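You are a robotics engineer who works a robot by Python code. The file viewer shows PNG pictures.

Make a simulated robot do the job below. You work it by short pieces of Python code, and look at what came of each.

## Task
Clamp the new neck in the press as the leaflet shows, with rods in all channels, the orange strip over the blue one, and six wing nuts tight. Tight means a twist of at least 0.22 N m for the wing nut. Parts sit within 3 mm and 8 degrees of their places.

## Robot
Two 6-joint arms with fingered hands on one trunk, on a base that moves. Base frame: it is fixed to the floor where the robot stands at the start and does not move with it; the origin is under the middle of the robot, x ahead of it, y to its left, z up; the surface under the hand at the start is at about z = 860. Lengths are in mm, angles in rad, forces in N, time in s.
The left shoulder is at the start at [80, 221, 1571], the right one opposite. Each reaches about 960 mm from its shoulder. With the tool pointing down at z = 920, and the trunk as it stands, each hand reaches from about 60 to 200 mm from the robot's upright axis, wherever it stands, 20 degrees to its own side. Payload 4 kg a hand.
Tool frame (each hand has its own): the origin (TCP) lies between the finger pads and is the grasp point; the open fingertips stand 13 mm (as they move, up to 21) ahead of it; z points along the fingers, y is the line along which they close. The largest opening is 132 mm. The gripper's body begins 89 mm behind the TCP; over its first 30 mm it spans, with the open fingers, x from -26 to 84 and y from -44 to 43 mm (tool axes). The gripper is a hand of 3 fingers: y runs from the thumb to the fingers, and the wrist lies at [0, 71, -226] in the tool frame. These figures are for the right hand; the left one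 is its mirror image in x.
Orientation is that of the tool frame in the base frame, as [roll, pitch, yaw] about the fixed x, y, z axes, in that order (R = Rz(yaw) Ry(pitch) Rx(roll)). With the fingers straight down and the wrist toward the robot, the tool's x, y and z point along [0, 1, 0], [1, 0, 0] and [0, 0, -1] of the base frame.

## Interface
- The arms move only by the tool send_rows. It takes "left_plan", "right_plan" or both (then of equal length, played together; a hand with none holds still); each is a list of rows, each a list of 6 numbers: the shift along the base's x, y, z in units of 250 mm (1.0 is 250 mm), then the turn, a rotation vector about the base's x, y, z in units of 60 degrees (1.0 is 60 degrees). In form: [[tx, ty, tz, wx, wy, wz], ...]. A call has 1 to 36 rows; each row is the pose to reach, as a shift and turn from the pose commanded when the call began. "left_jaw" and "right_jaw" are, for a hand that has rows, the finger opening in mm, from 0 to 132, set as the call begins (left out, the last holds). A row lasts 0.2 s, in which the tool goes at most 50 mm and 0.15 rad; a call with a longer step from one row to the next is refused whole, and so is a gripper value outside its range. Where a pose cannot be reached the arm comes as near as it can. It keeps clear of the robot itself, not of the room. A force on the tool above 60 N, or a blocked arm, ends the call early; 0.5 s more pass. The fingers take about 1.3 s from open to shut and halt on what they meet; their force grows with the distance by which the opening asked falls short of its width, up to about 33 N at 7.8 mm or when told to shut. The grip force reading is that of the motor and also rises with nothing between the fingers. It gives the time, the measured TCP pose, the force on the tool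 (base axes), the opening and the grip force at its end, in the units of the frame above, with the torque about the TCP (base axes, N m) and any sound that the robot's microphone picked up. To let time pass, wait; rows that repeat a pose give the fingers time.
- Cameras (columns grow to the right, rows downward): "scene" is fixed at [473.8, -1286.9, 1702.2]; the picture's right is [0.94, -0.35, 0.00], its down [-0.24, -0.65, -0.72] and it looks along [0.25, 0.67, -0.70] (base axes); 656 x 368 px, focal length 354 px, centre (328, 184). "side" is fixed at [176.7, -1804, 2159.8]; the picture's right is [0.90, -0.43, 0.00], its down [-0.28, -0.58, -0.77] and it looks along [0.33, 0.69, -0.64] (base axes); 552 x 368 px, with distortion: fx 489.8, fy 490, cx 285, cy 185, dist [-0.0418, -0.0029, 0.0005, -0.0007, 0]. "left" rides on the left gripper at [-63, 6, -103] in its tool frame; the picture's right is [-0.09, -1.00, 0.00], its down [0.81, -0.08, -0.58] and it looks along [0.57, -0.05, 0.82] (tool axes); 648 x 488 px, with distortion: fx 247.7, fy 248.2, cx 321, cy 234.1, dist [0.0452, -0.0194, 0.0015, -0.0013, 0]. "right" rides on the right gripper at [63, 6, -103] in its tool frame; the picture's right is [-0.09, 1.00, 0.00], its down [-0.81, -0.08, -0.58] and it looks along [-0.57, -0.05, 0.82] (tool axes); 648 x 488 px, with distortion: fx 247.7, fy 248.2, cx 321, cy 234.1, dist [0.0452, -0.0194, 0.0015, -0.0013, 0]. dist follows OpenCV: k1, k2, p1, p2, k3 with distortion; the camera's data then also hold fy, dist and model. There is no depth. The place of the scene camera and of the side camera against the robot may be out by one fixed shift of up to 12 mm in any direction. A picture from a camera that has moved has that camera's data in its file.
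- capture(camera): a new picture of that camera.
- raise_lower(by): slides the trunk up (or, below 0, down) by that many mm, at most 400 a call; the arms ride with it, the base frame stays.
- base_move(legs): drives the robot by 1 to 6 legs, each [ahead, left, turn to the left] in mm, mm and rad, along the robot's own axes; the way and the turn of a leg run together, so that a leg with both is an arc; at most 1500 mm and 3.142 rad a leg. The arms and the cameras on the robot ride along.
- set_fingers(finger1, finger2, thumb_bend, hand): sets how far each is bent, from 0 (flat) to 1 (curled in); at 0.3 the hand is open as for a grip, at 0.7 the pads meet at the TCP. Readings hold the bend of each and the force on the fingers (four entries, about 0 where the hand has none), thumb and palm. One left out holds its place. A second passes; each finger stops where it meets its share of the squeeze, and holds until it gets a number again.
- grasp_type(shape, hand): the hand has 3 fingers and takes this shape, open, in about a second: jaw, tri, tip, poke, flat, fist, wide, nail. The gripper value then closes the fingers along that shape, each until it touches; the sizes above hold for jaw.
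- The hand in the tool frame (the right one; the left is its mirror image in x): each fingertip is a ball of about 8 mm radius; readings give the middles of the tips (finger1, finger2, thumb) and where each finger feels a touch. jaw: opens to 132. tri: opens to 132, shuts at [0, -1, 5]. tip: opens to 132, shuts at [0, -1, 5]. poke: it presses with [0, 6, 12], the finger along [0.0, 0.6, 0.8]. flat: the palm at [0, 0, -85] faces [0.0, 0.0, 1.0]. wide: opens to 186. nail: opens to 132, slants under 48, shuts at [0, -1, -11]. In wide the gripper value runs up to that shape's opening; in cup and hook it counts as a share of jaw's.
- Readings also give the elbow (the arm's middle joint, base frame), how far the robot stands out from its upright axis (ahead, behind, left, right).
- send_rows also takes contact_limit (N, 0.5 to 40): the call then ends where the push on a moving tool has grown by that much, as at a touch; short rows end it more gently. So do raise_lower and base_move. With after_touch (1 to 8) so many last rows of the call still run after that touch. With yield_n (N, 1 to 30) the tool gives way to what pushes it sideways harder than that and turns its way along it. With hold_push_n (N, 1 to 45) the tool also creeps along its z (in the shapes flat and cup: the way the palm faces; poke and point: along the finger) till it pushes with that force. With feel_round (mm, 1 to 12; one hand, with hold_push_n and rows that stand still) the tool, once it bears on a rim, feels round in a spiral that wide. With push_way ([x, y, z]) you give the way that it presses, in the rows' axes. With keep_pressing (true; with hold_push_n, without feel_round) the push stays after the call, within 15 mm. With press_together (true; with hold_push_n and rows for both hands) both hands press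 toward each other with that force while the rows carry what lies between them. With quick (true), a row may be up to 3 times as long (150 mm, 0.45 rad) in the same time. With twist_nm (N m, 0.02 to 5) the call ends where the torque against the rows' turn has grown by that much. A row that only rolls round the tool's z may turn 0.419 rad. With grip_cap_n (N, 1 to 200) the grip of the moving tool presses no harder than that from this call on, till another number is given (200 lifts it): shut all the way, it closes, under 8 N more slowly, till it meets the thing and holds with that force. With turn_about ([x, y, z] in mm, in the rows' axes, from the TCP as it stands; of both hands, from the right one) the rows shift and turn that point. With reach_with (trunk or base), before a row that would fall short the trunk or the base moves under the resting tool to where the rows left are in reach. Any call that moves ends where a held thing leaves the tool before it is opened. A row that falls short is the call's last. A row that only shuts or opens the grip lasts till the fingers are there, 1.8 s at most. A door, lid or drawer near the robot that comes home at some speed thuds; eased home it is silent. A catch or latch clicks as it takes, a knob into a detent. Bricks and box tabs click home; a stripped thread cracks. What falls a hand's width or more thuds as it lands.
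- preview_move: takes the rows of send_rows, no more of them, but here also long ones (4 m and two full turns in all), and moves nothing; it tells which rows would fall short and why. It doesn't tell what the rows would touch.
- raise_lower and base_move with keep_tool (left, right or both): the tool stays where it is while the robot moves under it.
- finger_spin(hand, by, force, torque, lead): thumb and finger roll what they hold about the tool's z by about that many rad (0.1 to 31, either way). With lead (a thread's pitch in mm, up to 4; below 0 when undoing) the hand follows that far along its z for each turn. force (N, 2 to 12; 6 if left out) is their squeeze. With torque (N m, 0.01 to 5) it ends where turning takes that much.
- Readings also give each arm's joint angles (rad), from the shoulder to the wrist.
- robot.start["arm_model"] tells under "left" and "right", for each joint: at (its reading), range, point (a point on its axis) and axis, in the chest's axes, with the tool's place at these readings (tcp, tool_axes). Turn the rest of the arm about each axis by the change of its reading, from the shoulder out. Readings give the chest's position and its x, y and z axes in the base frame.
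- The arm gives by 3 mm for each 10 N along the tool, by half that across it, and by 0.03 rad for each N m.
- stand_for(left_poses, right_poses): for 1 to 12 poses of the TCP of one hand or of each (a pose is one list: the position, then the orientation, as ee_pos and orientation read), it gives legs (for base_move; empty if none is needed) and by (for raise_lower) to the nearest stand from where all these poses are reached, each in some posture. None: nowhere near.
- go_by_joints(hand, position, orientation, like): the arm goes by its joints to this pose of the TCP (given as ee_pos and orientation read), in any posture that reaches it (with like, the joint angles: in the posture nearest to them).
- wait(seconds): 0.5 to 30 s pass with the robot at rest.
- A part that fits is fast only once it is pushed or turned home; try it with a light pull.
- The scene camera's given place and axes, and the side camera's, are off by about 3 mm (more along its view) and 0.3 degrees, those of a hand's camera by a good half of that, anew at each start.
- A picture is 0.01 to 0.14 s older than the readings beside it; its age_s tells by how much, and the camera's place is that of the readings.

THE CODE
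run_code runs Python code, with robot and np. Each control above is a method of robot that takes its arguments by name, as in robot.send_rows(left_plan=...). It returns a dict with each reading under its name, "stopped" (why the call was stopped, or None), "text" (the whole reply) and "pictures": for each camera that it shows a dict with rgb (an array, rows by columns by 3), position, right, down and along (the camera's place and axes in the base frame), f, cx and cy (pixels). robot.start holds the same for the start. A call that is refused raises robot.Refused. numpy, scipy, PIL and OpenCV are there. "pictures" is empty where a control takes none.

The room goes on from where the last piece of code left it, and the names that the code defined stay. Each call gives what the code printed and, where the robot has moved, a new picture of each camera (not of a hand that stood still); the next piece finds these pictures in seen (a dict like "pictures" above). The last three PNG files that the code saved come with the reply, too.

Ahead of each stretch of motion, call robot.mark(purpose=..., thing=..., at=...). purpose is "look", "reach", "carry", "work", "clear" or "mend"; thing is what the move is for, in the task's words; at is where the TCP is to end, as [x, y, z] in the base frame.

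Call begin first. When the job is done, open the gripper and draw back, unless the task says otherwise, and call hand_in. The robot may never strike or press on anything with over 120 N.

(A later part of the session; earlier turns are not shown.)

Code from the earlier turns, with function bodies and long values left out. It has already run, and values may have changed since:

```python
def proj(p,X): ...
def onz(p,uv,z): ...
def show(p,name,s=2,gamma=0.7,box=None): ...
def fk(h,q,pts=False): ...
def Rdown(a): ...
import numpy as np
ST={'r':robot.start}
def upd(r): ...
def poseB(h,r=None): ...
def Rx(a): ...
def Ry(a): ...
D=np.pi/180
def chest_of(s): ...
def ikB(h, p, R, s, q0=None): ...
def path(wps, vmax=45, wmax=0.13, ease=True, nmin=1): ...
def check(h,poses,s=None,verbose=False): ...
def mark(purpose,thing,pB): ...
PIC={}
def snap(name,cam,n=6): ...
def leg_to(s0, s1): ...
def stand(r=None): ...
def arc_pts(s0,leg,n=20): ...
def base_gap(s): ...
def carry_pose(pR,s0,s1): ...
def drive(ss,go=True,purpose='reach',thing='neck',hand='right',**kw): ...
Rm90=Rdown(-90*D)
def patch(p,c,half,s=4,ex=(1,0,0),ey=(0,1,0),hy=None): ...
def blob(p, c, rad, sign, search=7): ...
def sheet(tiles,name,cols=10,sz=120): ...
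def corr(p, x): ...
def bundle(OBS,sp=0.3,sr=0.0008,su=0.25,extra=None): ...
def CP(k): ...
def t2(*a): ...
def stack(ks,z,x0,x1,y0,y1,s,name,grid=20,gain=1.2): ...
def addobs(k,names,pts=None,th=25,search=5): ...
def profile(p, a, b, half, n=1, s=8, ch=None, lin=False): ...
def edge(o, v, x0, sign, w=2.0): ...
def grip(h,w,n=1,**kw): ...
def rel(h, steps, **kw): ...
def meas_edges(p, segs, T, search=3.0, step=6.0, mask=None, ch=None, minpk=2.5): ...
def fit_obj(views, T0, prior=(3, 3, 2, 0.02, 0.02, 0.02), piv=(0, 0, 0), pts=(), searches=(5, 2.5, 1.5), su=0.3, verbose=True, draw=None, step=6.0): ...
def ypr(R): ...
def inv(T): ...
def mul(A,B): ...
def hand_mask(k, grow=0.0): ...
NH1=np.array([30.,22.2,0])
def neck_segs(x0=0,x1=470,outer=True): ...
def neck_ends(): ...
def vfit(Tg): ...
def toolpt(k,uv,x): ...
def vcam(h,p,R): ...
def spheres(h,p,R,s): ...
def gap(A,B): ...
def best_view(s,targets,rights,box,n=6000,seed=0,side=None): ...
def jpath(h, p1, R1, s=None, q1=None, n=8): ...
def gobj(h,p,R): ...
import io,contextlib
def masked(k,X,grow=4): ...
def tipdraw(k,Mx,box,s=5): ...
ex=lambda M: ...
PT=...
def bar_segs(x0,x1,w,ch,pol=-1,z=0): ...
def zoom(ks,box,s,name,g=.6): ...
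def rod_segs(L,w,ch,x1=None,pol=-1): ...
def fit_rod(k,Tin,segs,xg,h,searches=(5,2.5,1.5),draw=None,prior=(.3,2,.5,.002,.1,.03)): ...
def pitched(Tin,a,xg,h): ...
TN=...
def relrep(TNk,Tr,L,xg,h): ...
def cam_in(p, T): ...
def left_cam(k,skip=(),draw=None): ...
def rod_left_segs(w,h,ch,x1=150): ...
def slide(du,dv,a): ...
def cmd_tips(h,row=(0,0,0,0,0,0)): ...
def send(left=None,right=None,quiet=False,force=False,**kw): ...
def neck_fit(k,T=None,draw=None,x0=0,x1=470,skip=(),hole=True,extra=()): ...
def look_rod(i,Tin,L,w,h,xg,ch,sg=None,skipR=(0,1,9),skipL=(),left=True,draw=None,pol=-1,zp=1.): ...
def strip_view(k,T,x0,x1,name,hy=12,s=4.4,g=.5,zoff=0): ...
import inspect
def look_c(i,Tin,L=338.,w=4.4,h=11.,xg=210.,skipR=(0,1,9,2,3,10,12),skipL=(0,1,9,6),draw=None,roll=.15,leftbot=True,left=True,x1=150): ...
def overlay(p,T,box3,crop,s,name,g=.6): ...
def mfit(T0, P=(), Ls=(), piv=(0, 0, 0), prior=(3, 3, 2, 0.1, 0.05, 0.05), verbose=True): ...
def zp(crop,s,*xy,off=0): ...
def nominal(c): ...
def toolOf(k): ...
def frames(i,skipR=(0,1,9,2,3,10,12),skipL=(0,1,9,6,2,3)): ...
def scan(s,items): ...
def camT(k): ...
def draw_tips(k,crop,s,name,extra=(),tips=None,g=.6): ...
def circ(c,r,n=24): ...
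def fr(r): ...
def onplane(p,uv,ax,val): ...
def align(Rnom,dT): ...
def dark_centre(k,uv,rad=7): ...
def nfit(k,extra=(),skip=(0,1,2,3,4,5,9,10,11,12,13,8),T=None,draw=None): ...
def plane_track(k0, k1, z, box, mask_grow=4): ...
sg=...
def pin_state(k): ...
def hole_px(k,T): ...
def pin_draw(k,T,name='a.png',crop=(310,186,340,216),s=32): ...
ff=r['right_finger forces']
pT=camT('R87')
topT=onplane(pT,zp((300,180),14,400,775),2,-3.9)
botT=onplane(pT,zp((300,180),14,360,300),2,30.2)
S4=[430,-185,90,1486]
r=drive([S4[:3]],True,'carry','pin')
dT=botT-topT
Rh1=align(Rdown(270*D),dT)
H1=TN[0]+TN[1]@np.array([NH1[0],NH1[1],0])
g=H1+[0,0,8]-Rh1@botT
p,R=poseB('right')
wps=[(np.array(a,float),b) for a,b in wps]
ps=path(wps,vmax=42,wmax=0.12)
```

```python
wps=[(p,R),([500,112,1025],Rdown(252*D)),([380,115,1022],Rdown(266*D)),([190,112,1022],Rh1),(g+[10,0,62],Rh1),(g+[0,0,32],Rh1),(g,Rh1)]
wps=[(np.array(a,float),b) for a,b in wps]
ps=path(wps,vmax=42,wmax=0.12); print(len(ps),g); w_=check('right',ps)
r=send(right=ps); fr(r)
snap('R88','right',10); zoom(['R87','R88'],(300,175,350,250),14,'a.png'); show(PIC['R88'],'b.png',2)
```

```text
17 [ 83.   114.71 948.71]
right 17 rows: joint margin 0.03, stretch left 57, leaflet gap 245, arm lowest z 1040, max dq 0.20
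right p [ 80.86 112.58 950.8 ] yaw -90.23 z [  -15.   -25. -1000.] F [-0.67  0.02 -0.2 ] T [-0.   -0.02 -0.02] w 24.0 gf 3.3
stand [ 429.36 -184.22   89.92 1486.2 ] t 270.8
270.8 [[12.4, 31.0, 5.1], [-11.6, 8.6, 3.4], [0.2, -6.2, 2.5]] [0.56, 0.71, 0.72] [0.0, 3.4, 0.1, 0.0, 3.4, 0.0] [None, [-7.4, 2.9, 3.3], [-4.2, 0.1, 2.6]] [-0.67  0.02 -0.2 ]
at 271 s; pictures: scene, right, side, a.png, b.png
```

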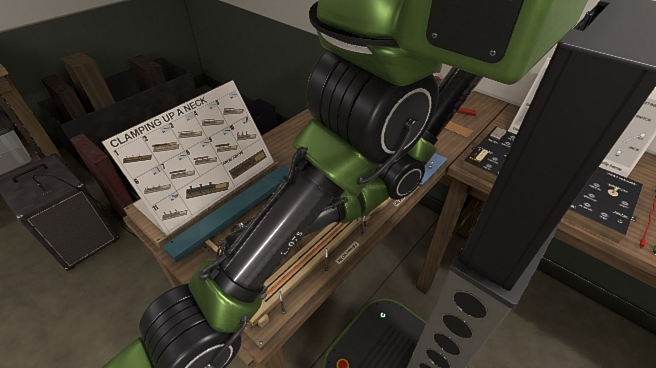

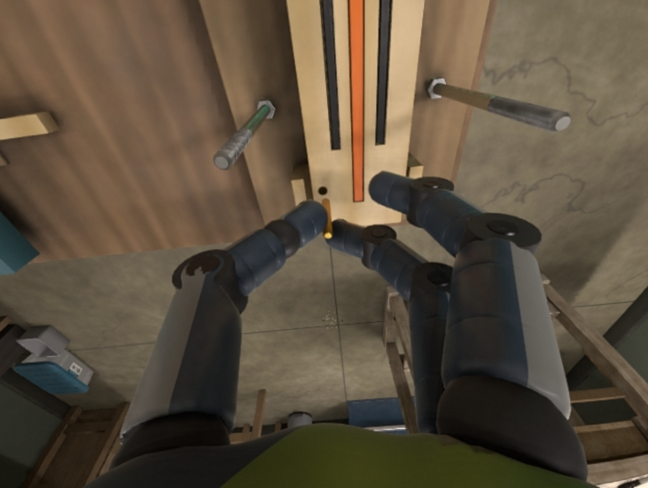

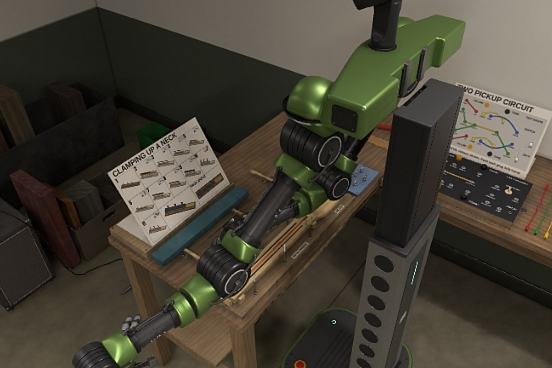

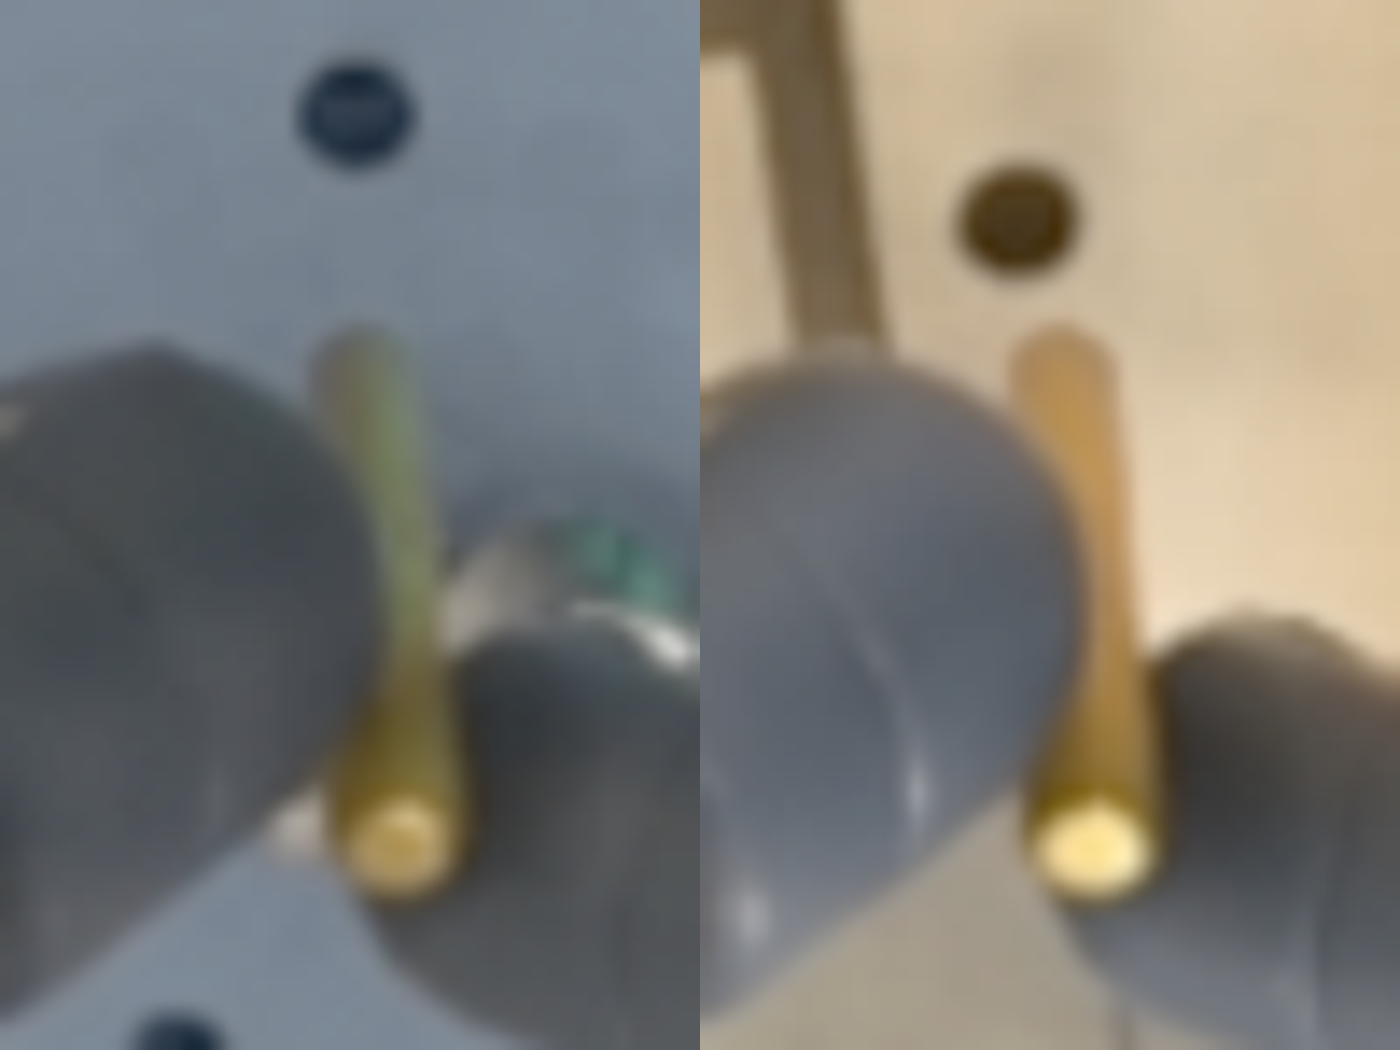

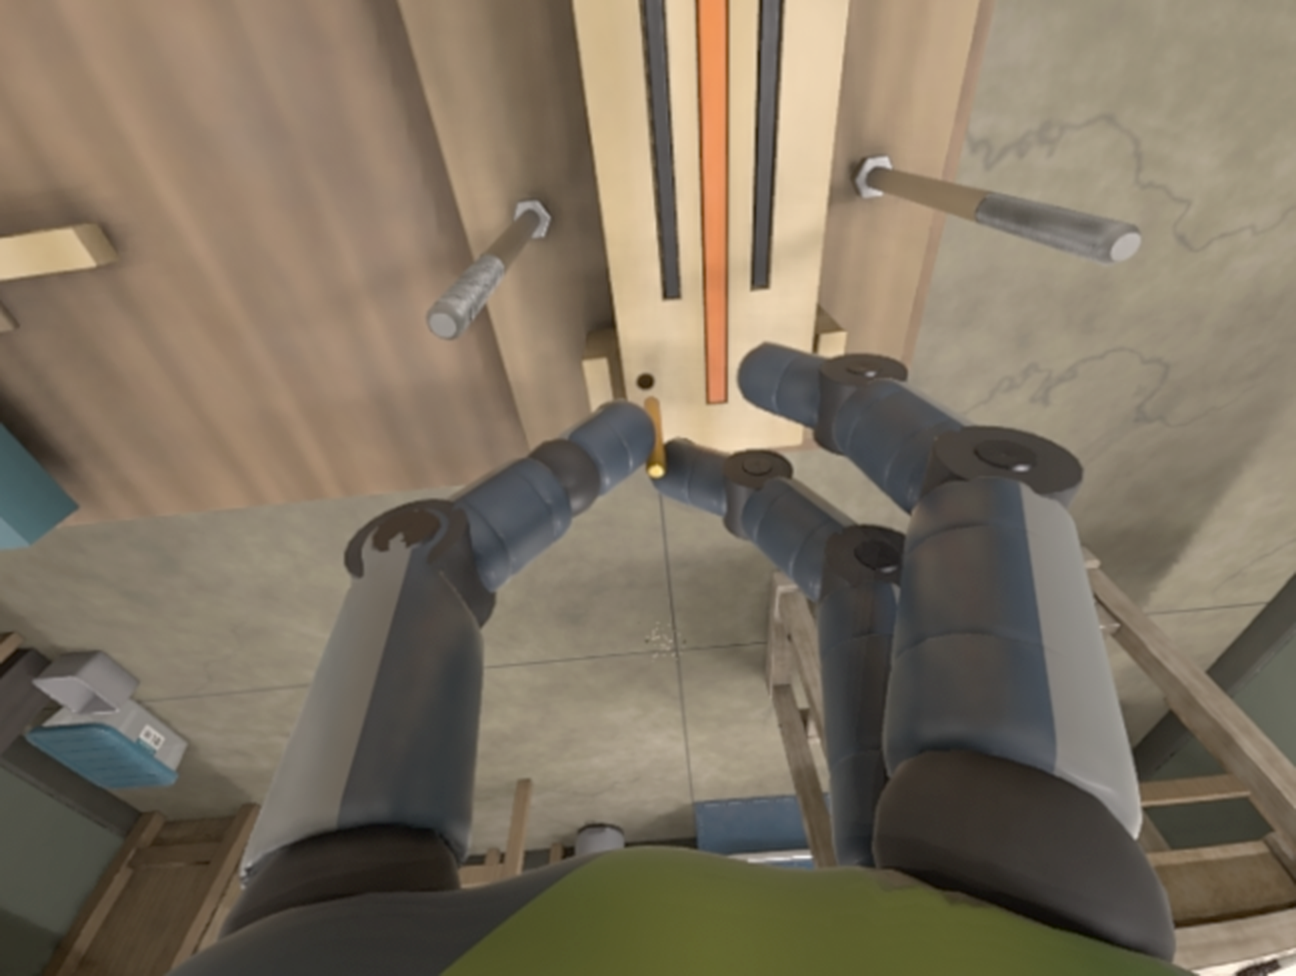

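```python
sg2=list(sg)
sg=[([60,29,0],[125,29,0],[0,1,0],-1),([60,-29,0],[125,-29,0],[0,-1,0],-1),([57,15.1,0],[125,15.1,0],[0,1,0],1),([57,10.1,0],[125,10.1,0],[0,-1,0],1),([57,-10.1,0],[125,-10.1,0],[0,1,0],1),([57,-15.1,0],[125,-15.1,0],[0,-1,0],1),
    ([55.3,11,0],[55.3,14,0],[-1,0,0],1),([55.3,-14,0],[55.3,-11,0],[-1,0,0],1),([0,-27,0],[0,5,0],[-1,0,0],-1),([2,29,0],[50,29,0],[0,1,0],-1)]
sg1=list(sg)
def pin_state(k,piv=(50,0,0),v=False):
    with contextlib.redirect_stdout(io.StringIO()) as f:
        T=fit_obj([(CP(k),sg,hand_mask(k,3))],TN,piv=piv,prior=(3,3,3,.004,.004,.006),searches=(4,2,1.5),step=2.)
    if v: print(f.getvalue())
    G=mul(inv(T),toolOf(k)); print(k,'tool',G[0],'pin bottom',G[0]+G[1]@botT); return T,G
botT=onplane(camT('R88'),zp((300,175),14,362,372),2,30.2)
T,G=pin_state('R88',v=True); uv,rr=dark_centre('R88',zp((300,175),14,318,220),6); hN=onz(cam_in(CP('R88'),T),uv,0); print(hN,botT)
d_=hN-(G[0]+G[1]@botT)+[0,0,2.0]; print(d_)
r=rel('right',[d_*[.8,.8,.45],d_*[1,1,.85],d_,d_]); fr(r)
snap('R89','right',10); T,G=pin_state('R89'); pin_draw('R89',T)
```

```text
seg res px 0:0.02(69) 1:0.09(63) 2:-0.29(70) 3:-0.85(70) 4:-0.55(67) 5:-0.47(67) 6:0.05(2) 7:-0.06(2) 9:-0.04(15) | mad 0.37
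  dx [-0.34 -0.88 -0.8 ] drot deg [0.04 0.02 0.04]

R88 tool [33.85 23.88 39.41] pin bottom [28.11 21.19  9.35]
[30.81 22.51  0.  ] [-5.31  1.9  30.2 ]
[ 2.7   1.32 -7.35]
right p [ 83.93 115.14 942.3 ] yaw -90.23 z [  -16.   -25. -1000.] F [ 0.19  0.35 -0.6 ] T [-0.01  0.   -0.02] w 24.0 gf 3.2
stand [ 429.36 -184.22   89.92 1486.2 ] t 271.6
271.6 [[12.4, 31.0, 5.1], [-11.6, 8.6, 3.4], [0.2, -6.2, 2.5]] [0.56, 0.71, 0.72] [0.0, 3.4, 0.1, 0.1, 3.5, 0.1] [None, [-7.0, 3.5, 3.1], [-4.3, 0.2, 3.4]] [ 0.19  0.35 -0.6 ]
R89 tool [36.94 25.65 32.39] pin bottom [31.13 23.    2.34]
at 272 s; pictures: scene, right, side, a.png
```

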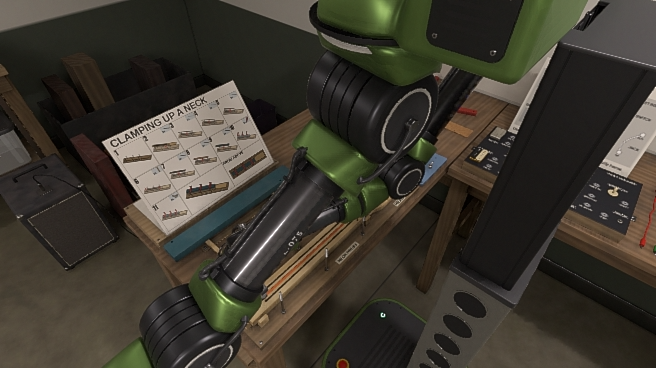

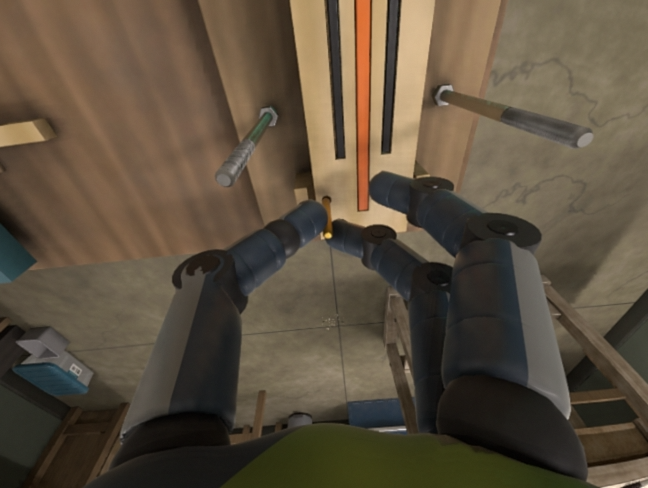

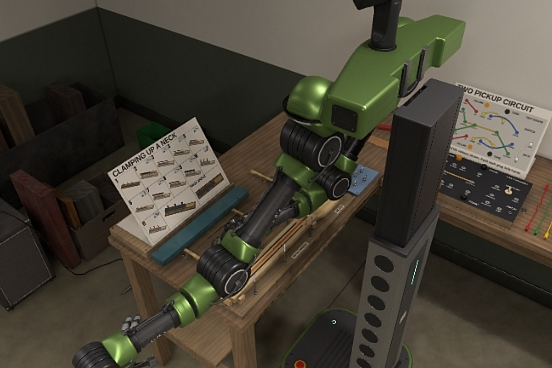

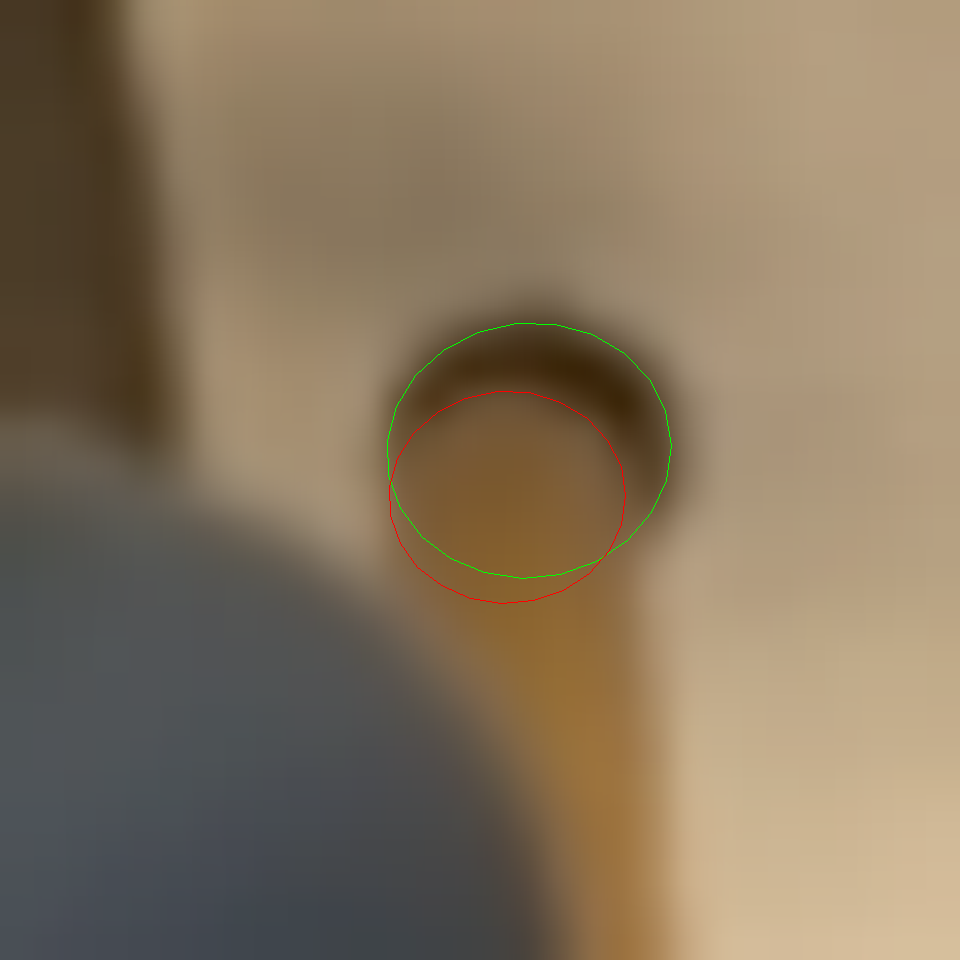

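```python
d_=np.array([-0.35,-0.5,-1.0])
r=rel('right',[d_,d_]); snap('R90','right',10); T,G=pin_state('R90'); e=hN-(G[0]+G[1]@botT); print(e); pin_draw('R90',T)
if np.linalg.norm(e[:2])<0.55:
    dl=np.r_[e[:2]*.8,0]
    r=rel('right',[dl+[0,0,-z] for z in (0.6,1.5,2.6,4,6,8.5,11,13,14.5,16)],contact_limit=2.0); fr(r); print(r['stopped'])
    snap('R91','right',10); T,G=pin_state('R91'); pin_draw('R91',T,'b.png',crop=(305,186,345,246),s=17)
```

```text
right p [ 85.27 115.11 940.6 ] yaw -90.23 z [  -15.   -25. -1000.] F [ 0.39 -0.32 -0.1 ] T [ 0.01 -0.03 -0.01] w 24.0 gf 3.6
stand [ 429.36 -184.22   89.92 1486.2 ] t 272.3
R90 tool [37.32 25.07 30.19] pin bottom [31.58 22.44  0.12]
[-0.77  0.06 -0.12]
at 272 s; pictures: scene, side, a.png
```

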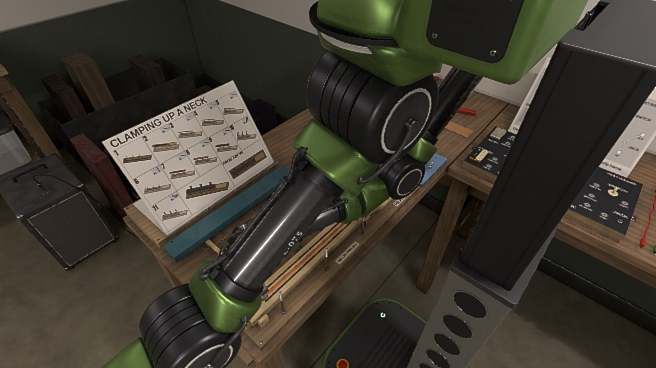

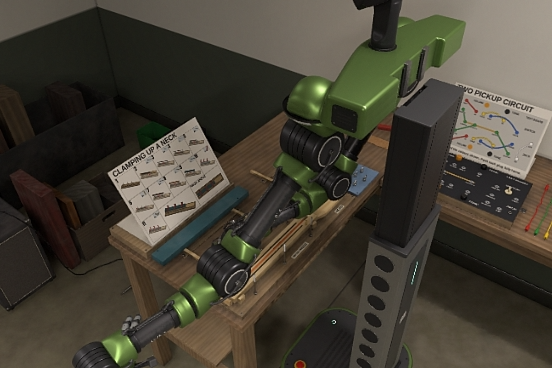

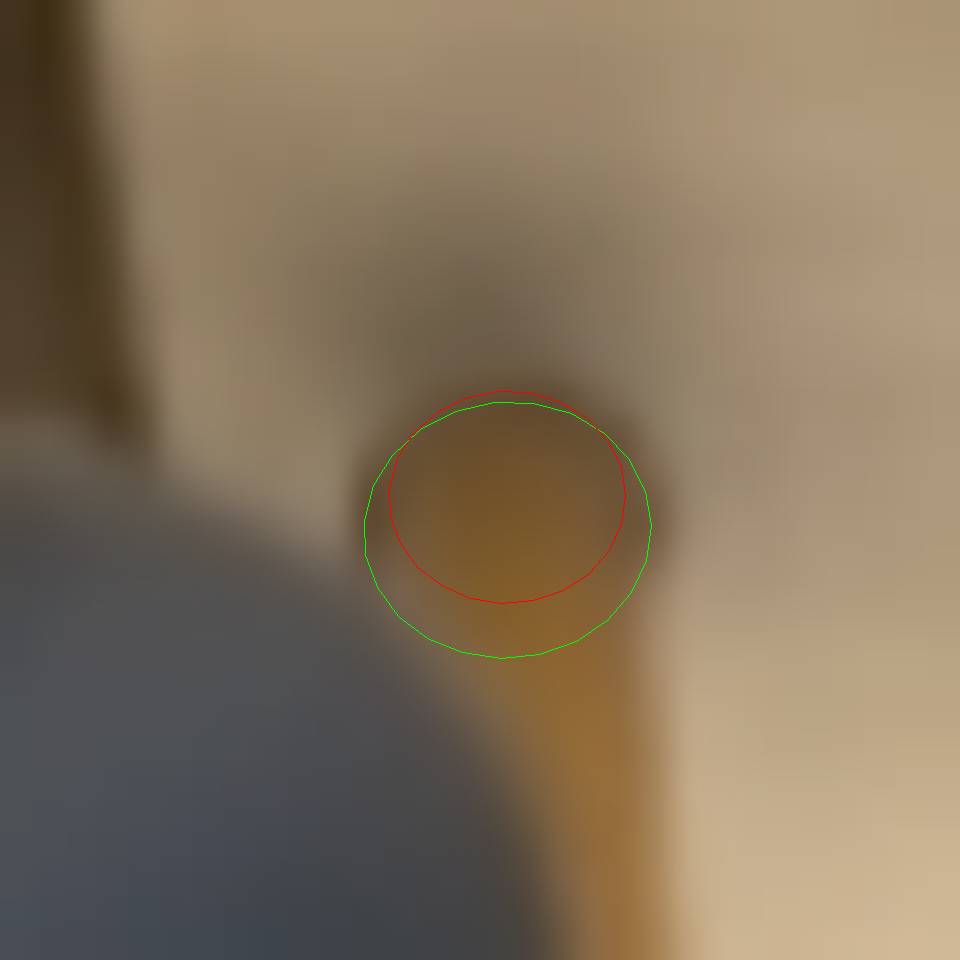

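```python
dl=np.array([-0.95,0.05,0])
r=rel('right',[dl+[0,0,.3],dl+[0,0,.3]]+[dl+[0,0,-z] for z in (0.5,1.5,2.6,4,6,8.5,11,13,14.5,16)],contact_limit=2.0); fr(r); print(r['stopped'])
snap('R91','right',10); T,G=pin_state('R91'); pin_draw('R91',T,'b.png',crop=(305,186,345,246),s=17)
```

```text
right p [ 82.86 115.26 926.5 ] yaw -90.23 z [  -16.   -25. -1000.] F [ 0.26 -0.14  0.1 ] T [ 0.02  0.04 -0.01] w 23.9 gf 3.8
stand [ 429.31 -184.31   89.92 1486.2 ] t 275.2
275.2 [[12.4, 31.0, 5.1], [-11.6, 8.6, 3.4], [0.2, -6.2, 2.5]] [0.56, 0.71, 0.72] [0.0, 3.7, 0.1, 0.0, 3.4, 0.0] [None, [-6.4, 3.8, 3.5], [-4.6, -0.5, 2.5]] [ 0.26 -0.14  0.1 ]
None
R91 tool [36.13 25.86 15.58] pin bottom [ 30.4   23.28 -14.49]
at 275 s; pictures: scene, right, side, b.png
```

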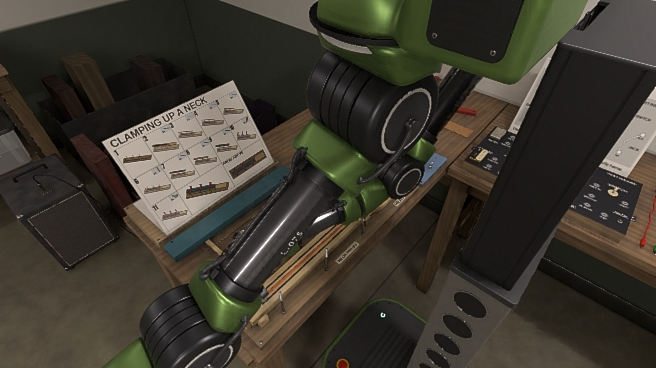

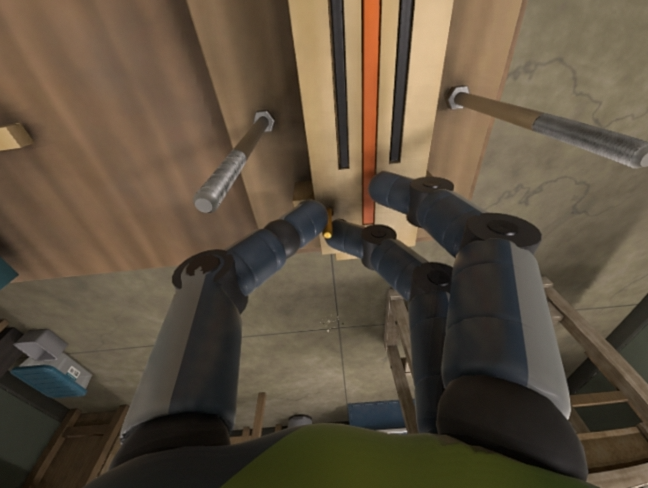

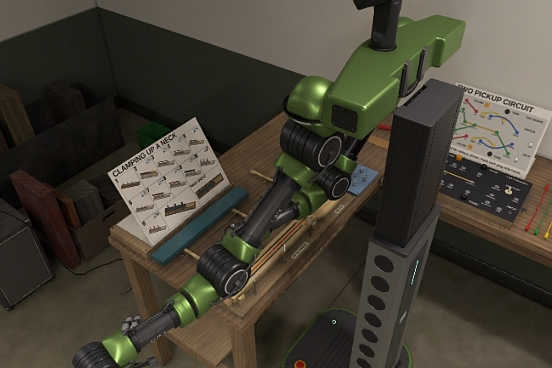

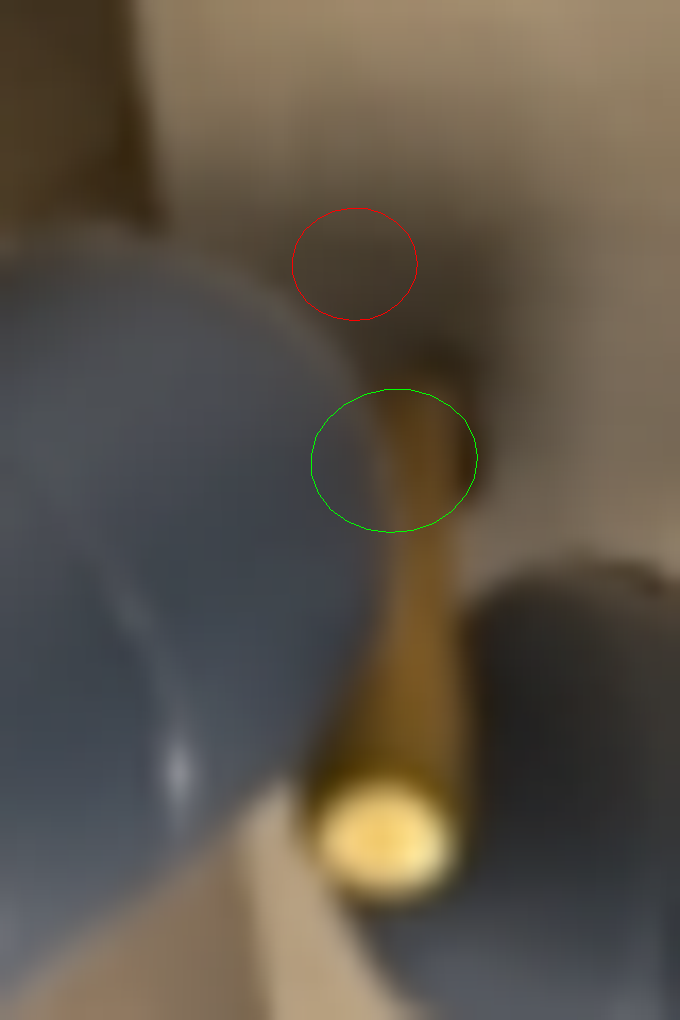

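```python
mark('clear','pin',[100,115,1000])
r=upd(robot.set_fingers(finger2=0.65,thumb_bend=0.65,hand='right')); fr(r)
snap('R92','right',10); T,G=pin_state('R92'); pin_draw('R92',T,crop=(300,186,350,246),s=17)
print({k:np.round(v,1) for k,v in PT.items()})
```

```text
276.3 [[12.4, 31.0, 5.1], [-12.5, 16.6, 4.3], [0.2, -17.5, 3.5]] [0.56, 0.66, 0.65] [0.0, 0.1, 0.1, 0.1, 0.0, 0.0] None [ 0.17  1.38 -0.3 ]
R92 tool [36.29 25.95 15.37] pin bottom [ 30.56  23.37 -14.71]
{'ch1': array([ 52.3, 415.4, 900.1]), 'ch2': array([426.7, 372.1, 898.9]), 'd0': array([289.7, 258.3, 867.4]), 'd1': array([316.1, 257.4, 867.3]), 'd2': array([345.8, 256.4, 867.2]), 'd3': array([397.1, 254.8, 867.2]), 'd4': array([458.3, 252.7, 867.1]), 'd5': array([505.4, 251.2, 866.9]), 'd6': array([558.2, 249.5, 866.9]), 'd7': array([617.5, 247.5, 866.8]), 'nh1': array([585.7, 588. , 882.9]), 'nh2': array([961.2, 544.8, 882. ])}
at 276 s; pictures: scene, right, side, a.png
```

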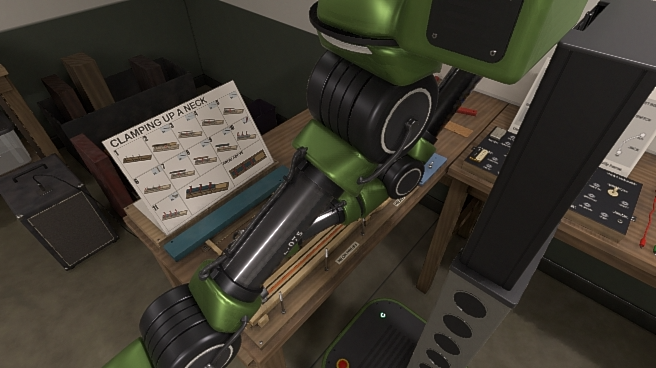

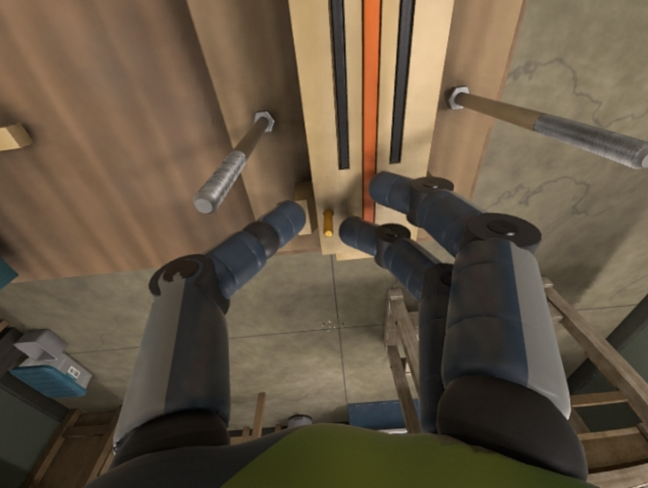

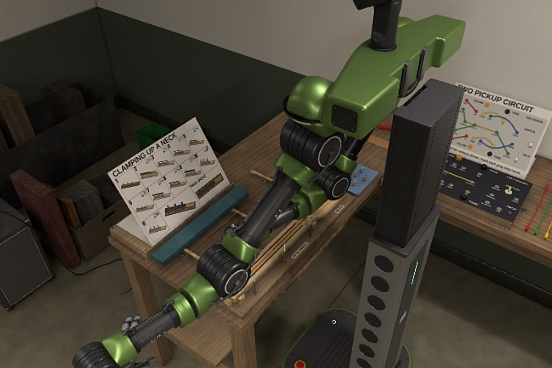

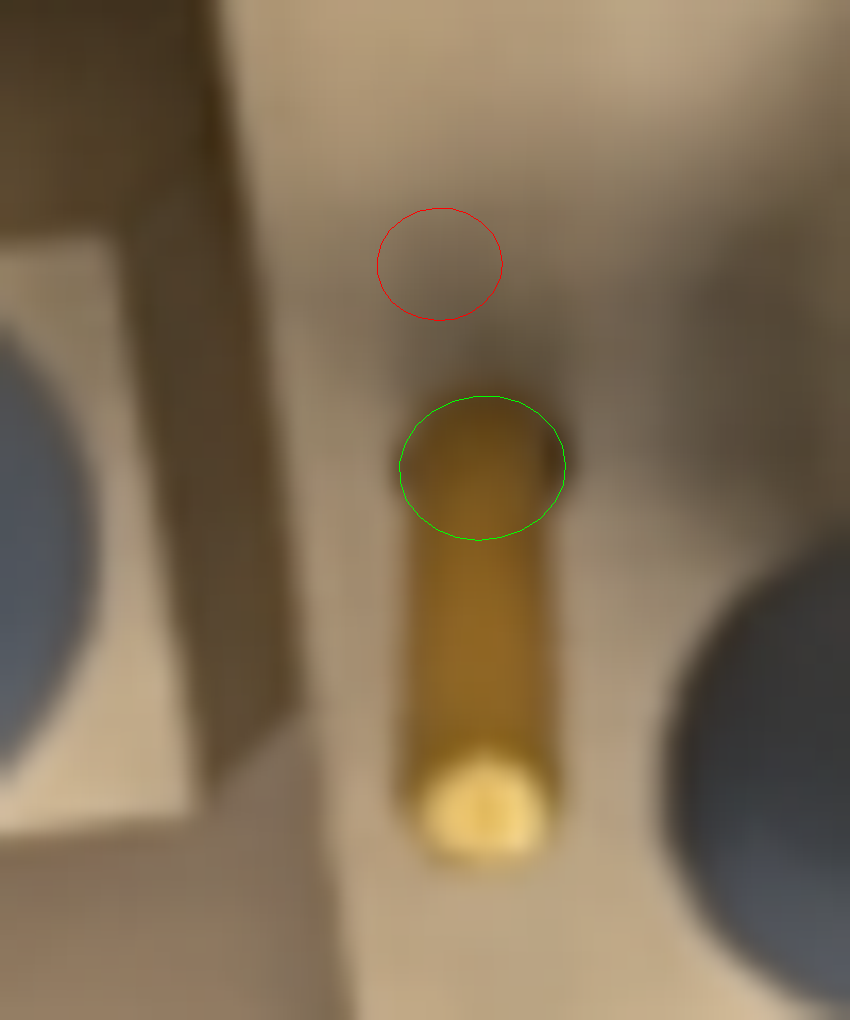

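```python
pn=cam_in(CP('R92'),T); PIN1={'R92':(pn,zp((300,186),17,483,812))}
for z in (18,19,20): print(onplane(pn,PIN1['R92'][1],2,z))
s=stand()
for az in (330,345,360):
    R=Rdown(az*D); p=np.array([77.5,112.4,1160.])-R@np.array([-63,6,-103]); q,m,sl,pts=ikB('left',p,R,s); print(az,p,np.round(q,2),round(m,2),round(sl),np.round(pts))
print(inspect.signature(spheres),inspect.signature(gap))
dd=np.array([PT['d%d'%i] for i in range(8)]); a_=np.polyfit(dd[:,0],dd[:,1],1); print(a_,np.arctan(a_[0])/D)
X=np.array([[277,279,867],[638,225,867]])
for k in PIC:
    if k[0] in 'RL' and 'st' in PIC[k]:
        p=CP(k); uv=proj(p,X); ok=(uv[:,0]>0)&(uv[:,0]<648)&(uv[:,1]>0)&(uv[:,1]<425); ds=np.linalg.norm(X-p['position'],axis=1)
        if (ok&(ds<300)).any(): print(k,np.round(p['position']),ok.astype(int),np.round(ds),np.round(uv).tolist())
```

```text
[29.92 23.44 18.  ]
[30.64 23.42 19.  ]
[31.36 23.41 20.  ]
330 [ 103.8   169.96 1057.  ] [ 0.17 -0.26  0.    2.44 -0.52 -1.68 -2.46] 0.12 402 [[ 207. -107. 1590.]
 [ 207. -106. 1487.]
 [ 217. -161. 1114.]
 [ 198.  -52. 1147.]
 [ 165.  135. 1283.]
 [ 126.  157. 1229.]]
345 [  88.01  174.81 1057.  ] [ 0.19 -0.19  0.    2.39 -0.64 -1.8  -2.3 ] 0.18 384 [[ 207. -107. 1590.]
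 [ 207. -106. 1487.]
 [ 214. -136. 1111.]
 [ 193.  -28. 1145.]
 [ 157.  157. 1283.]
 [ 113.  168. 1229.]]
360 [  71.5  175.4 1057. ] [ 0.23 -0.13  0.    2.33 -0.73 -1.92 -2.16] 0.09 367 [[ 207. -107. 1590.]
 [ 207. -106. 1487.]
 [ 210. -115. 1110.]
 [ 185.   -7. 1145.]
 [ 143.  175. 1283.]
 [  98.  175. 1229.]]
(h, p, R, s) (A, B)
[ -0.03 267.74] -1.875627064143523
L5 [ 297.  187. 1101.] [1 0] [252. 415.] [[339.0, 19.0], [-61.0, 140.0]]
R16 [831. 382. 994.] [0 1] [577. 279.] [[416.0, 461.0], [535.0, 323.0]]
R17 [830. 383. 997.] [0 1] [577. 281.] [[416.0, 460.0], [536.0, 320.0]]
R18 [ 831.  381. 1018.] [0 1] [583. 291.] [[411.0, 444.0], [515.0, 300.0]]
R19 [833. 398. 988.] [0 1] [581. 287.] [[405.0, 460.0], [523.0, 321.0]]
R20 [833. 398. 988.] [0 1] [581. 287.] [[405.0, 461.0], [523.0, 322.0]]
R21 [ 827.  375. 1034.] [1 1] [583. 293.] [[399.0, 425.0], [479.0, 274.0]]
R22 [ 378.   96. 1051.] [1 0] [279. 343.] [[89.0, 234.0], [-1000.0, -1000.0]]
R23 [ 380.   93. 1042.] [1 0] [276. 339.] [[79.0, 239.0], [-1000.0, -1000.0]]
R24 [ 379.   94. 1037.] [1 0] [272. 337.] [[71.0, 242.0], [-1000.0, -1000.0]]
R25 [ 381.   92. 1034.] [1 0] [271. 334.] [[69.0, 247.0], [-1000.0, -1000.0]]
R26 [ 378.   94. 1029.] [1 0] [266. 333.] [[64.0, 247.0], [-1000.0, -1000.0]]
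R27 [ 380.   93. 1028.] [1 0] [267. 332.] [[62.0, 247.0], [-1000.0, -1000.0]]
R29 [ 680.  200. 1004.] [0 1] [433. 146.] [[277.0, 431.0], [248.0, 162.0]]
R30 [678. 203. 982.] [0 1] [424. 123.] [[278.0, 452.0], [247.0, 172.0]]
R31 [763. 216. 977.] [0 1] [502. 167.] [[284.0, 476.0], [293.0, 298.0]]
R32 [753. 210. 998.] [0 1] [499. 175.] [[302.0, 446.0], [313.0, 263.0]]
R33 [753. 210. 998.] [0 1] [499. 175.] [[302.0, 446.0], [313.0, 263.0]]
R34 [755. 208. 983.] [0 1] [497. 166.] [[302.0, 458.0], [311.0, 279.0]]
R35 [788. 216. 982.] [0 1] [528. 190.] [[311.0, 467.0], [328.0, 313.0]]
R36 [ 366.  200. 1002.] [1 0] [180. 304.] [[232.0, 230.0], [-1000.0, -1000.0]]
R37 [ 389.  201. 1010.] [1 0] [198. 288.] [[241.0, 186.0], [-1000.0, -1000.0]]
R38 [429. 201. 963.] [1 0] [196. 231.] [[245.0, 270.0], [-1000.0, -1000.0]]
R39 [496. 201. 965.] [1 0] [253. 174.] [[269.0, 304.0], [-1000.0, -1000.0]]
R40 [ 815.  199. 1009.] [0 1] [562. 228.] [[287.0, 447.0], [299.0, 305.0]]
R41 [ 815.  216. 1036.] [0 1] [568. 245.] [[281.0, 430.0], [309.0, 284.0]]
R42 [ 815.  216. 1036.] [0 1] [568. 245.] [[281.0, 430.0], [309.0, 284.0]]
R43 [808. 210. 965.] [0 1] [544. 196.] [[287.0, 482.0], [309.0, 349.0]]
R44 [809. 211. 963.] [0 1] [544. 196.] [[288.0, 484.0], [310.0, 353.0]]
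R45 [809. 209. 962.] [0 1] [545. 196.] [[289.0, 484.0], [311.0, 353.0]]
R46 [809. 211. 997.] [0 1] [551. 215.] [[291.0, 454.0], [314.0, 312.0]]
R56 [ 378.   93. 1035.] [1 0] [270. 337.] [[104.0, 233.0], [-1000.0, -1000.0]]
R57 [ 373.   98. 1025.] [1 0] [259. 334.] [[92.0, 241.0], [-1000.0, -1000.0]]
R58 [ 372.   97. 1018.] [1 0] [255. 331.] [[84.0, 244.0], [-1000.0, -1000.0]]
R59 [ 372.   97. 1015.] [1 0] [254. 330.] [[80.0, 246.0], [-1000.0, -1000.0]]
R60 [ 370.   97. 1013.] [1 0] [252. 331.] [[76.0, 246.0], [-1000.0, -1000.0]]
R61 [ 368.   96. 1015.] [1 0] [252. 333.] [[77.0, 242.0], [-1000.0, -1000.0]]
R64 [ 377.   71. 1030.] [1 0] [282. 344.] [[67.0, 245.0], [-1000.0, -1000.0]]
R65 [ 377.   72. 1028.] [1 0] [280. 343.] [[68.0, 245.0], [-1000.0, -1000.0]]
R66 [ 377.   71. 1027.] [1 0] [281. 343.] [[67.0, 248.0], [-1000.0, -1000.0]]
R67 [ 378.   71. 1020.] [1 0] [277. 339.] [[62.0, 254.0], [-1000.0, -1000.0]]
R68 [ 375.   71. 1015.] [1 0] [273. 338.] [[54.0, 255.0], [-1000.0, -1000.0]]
at 276 s; pictures: none, as the robot has not moved
```

```python
s=stand(); q0=np.array(ST['r']['left_joint angles'])
SR=[spheres('right',np.array(x,float),Rm90,s) for x in ([315,90,908],[315,90,1005],[315,250,1005],[290,392,900])]
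print(gap(spheres('left',np.array([88,175,1057.]),Rdown(345*D),s),SR[1]))
pL=PIC['L68']; tL=toolOf('L68'); cT=cam_in(CP('L68'),tL)
res=[]
for az in range(240,421,15):
  for rx in (-40,-25,-10,0,10,25,40):
    for ry in (-25,-12,0):
        R=Rdown(az*D)@Rx(rx*D)@Ry(ry*D)
        for zc in (1160,1200):
            p=np.array([77.5,112.4,zc])-R@cT['position']
            uv=proj(cT,R.T@(np.array([77.5,112.4,930])-p))
            if not(70<uv[0]<580 and 35<uv[1]<150): continue
            low=min((p+R@np.array(x))[2] for x in ([12,82,13],[-12,82,13],[0,-84,13],[0,-84,-30],[0,90,-30]))
            if low<1040: continue
            q,m,sl,pts=ikB('left',p,R,s,q0)
            if q is None or m<.1 or sl<30: continue
            SL=spheres('left',p,R,s); g_=min(gap(SL,x) for x in SR)
            res.append((round(float(g_)),az,rx,ry,zc,round(float(m),2),np.round(uv).tolist(),round(low),round(float(np.abs(q-q0).max()),2)))
            break
for x in sorted(res,reverse=True)[:25]: print(x)
```

```text
28.72692649694173
(28, 345, 0, 0, 1160, 0.18, [321.0, 57.0], 1045, 1.58)
(20, 330, 0, 0, 1160, 0.12, [321.0, 57.0], 1045, 1.63)
(19, 345, 10, -12, 1200, 0.13, [267.0, 122.0], 1061, 1.56)
(17, 345, 10, 0, 1200, 0.11, [266.0, 50.0], 1073, 1.65)
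(17, 330, 0, -12, 1200, 0.12, [316.0, 127.0], 1072, 1.63)
(16, 360, 25, -12, 1200, 0.13, [184.0, 113.0], 1052, 1.45)
(15, 360, 25, 0, 1200, 0.21, [172.0, 39.0], 1063, 1.54)
(7, 360, 40, -12, 1200, 0.25, [72.0, 102.0], 1053, 1.61)
(7, 345, 25, -12, 1200, 0.22, [184.0, 113.0], 1052, 1.53)
(7, 330, 10, -12, 1200, 0.12, [267.0, 122.0], 1061, 1.63)
(3, 345, 25, 0, 1200, 0.13, [172.0, 39.0], 1063, 1.62)
(-1, 330, 25, -12, 1200, 0.14, [184.0, 113.0], 1052, 1.61)
(-4, 330, 40, -12, 1200, 0.19, [72.0, 102.0], 1053, 1.56)
(-8, 345, 40, -12, 1200, 0.27, [72.0, 102.0], 1053, 1.52)
(-11, 315, 40, -12, 1200, 0.11, [72.0, 102.0], 1053, 1.64)
at 276 s; pictures: none, as the robot has not moved
```

```python
s=stand(); p,R=poseB('right')
RF=Rdown(268.1*D); gF=np.array([515,250.9,900.])+RF@np.array([0,1.0,0])
wps=[(p,R),(p+[1,0,40],Rm90),(p+[25,5,82],Rm90),([250,150,1018],Rm90),([430,225,990],RF),(gF+[-10,-3,45],RF),(gF,RF)]
wps=[(np.array(a,float),b) for a,b in wps]
pr=path(wps,vmax=40,wmax=0.12)
RL=Rdown(345*D); gL=np.array([74,112.4,1165.])-RL@cT['position']
wl=jpath('left',gL,RL); pl=path(wl,vmax=42,wmax=0.13); print(len(pr),len(pl))
lag=7; n=max(len(pr),len(pl)+lag)
PL=[poseB('left')]*lag+pl; PL+= [PL[-1]]*(n-len(PL)); PR=pr+[pr[-1]]*(n-len(pr))
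check('left',PL); check('right',PR)
print([round(gap(spheres('left',a[0],a[1],s),spheres('right',b[0],b[1],s))) for a,b in zip(PL,PR)])
print(np.round([a[0] for a in PL[lag::2]]))
```

```text
16 13
left 20 rows: joint margin 0.07, stretch left 30, leaflet gap 223, arm lowest z 1040, max dq 0.15
right 20 rows: joint margin 0.34, stretch left 56, leaflet gap 113, arm lowest z 1040, max dq 0.18
[83, 69, 68, 92, 113, 140, 170, 192, 215, 236, 256, 277, 297, 304, 293, 279, 269, 268, 269, 265]
[[-270.   97. 1041.]
 [-222.  150. 1016.]
 [-157.  194.  997.]
 [ -86.  217.  992.]
 [ -14.  219. 1003.]
 [  51.  199. 1033.]
 [  85.  174. 1063.]]
at 276 s; pictures: none, as the robot has not moved
```

```python
wl2=[(a+[0,0,50*np.sin(np.pi*i/(len(wl)-1))],b) for i,(a,b) in enumerate(wl)]
pl=path(wl2,vmax=42,wmax=0.13); lag=5; n=max(len(pr),len(pl)+lag)
PL=[poseB('left')]*lag+pl; PL+= [PL[-1]]*(n-len(PL)); PR=pr+[pr[-1]]*(n-len(pr))
print([round(gap(spheres('left',a[0],a[1],s),spheres('right',b[0],b[1],s))) for a,b in zip(PL,PR)])
mark('reach','fretboard',[gF[0],gF[1],866])
r=send(left=PL,right=PR,right_jaw=70,grip_cap_n=22); fr(r); print(r['right_shape'])
snap('R93','right',10); snap('L93','left',10); show(PIC['R93'],'a.png',2); show(PIC['L93'],'b.png',2)
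```

```text
[83, 69, 68, 92, 113, 131, 145, 162, 182, 203, 226, 245, 260, 272, 268, 267, 270, 265]
Traceback (most recent call last):
  File "code155", line 6, in <module>
    r=send(left=PL,right=PR,right_jaw=70,grip_cap_n=22); fr(r); print(r['right_shape'])
  File "code69", line 7, in send
    if not force and (w[0]<0.01 or w[1]<8 or w[2]<15 or w[3]<985): raise RuntimeError('not sent: '+f.getvalue())
                                                                   ^^^^^^^^^^^^^^^^^^^^^^^^^^^^^^^^^^^^^^^^^^^^^
RuntimeError: not sent: left 18 rows: joint margin -0.01, stretch left 30, leaflet gap 246, arm lowest z 1040, max dq 0.15
at 276 s; pictures: none, as the robot has not moved
```

```python
q0=np.array(ST['r']['left_joint angles']); q1=ikB('left',gL,RL,s)[0]; c_,C_=chest_of(s); wl2=[poseB('left')]
for k in np.linspace(0,1,9)[1:-1]:
    p_,R_=fk('left',q0+(q1-q0)*k+np.sin(np.pi*k)*np.array([0,0,0,.13,0,.1,0])); wl2.append((C_@p_+c_,C_@R_))
wl2.append((gL,RL)); print(np.round([a[0] for a in wl2]))
pl=path(wl2,vmax=42,wmax=0.13); lag=5; n=max(len(pr),len(pl)+lag)
PL=[poseB('left')]*lag+pl; PL+= [PL[-1]]*(n-len(PL)); PR=pr+[pr[-1]]*(n-len(pr))
print([round(gap(spheres('left',a[0],a[1],s),spheres('right',b[0],b[1],s))) for a,b in zip(PL,PR)]); check('left',PL)
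r=send(left=PL,right=PR,right_jaw=70,grip_cap_n=22); fr(r); print(r['right_shape'])
snap('R93','right',10); snap('L93','left',10); show(PIC['R93'],'a.png',2); show(PIC['L93'],'b.png',2)
```

```text
[[-281.   83. 1048.]
 [-259.  135. 1034.]
 [-224.  184. 1026.]
 [-178.  220. 1026.]
 [-123.  242. 1030.]
 [ -64.  246. 1036.]
 [  -6.  234. 1042.]
 [  45.  209. 1051.]
 [  85.  174. 1063.]]
[83, 69, 68, 92, 113, 133, 151, 170, 191, 214, 237, 259, 274, 283, 277, 269, 268, 270, 265]
left 19 rows: joint margin 0.07, stretch left 30, leaflet gap 224, arm lowest z 1040, max dq 0.14
left p [  86.47  171.71 1064.5 ] yaw -14.91 z [    1.    -1. -1000.] F [ 0.15  0.49 -1.1 ] T [-0.01  0.    0.01] w 131.8 gf 0.0
right p [517.94 249.45 901.1 ] yaw -91.69 z [   -1.     1. -1000.] F [-0.01 -0.22  0.  ] T [-0.01  0.02  0.  ] w 70.1 gf 0.1
stand [ 433.   -183.56   89.92 1484.9 ] t 281.1
281.1 [[11.7, 42.4, 4.1], [-13.1, 42.4, 4.6], [0.4, -43.3, 2.9]] [0.49, 0.49, 0.48] [0.1, 0.1, 0.0, 0.0, 0.1, 0.0] None [-0.01 -0.22  0.  ]
nail
at 281 s; pictures: scene, right, left, side, a.png, b.png
```

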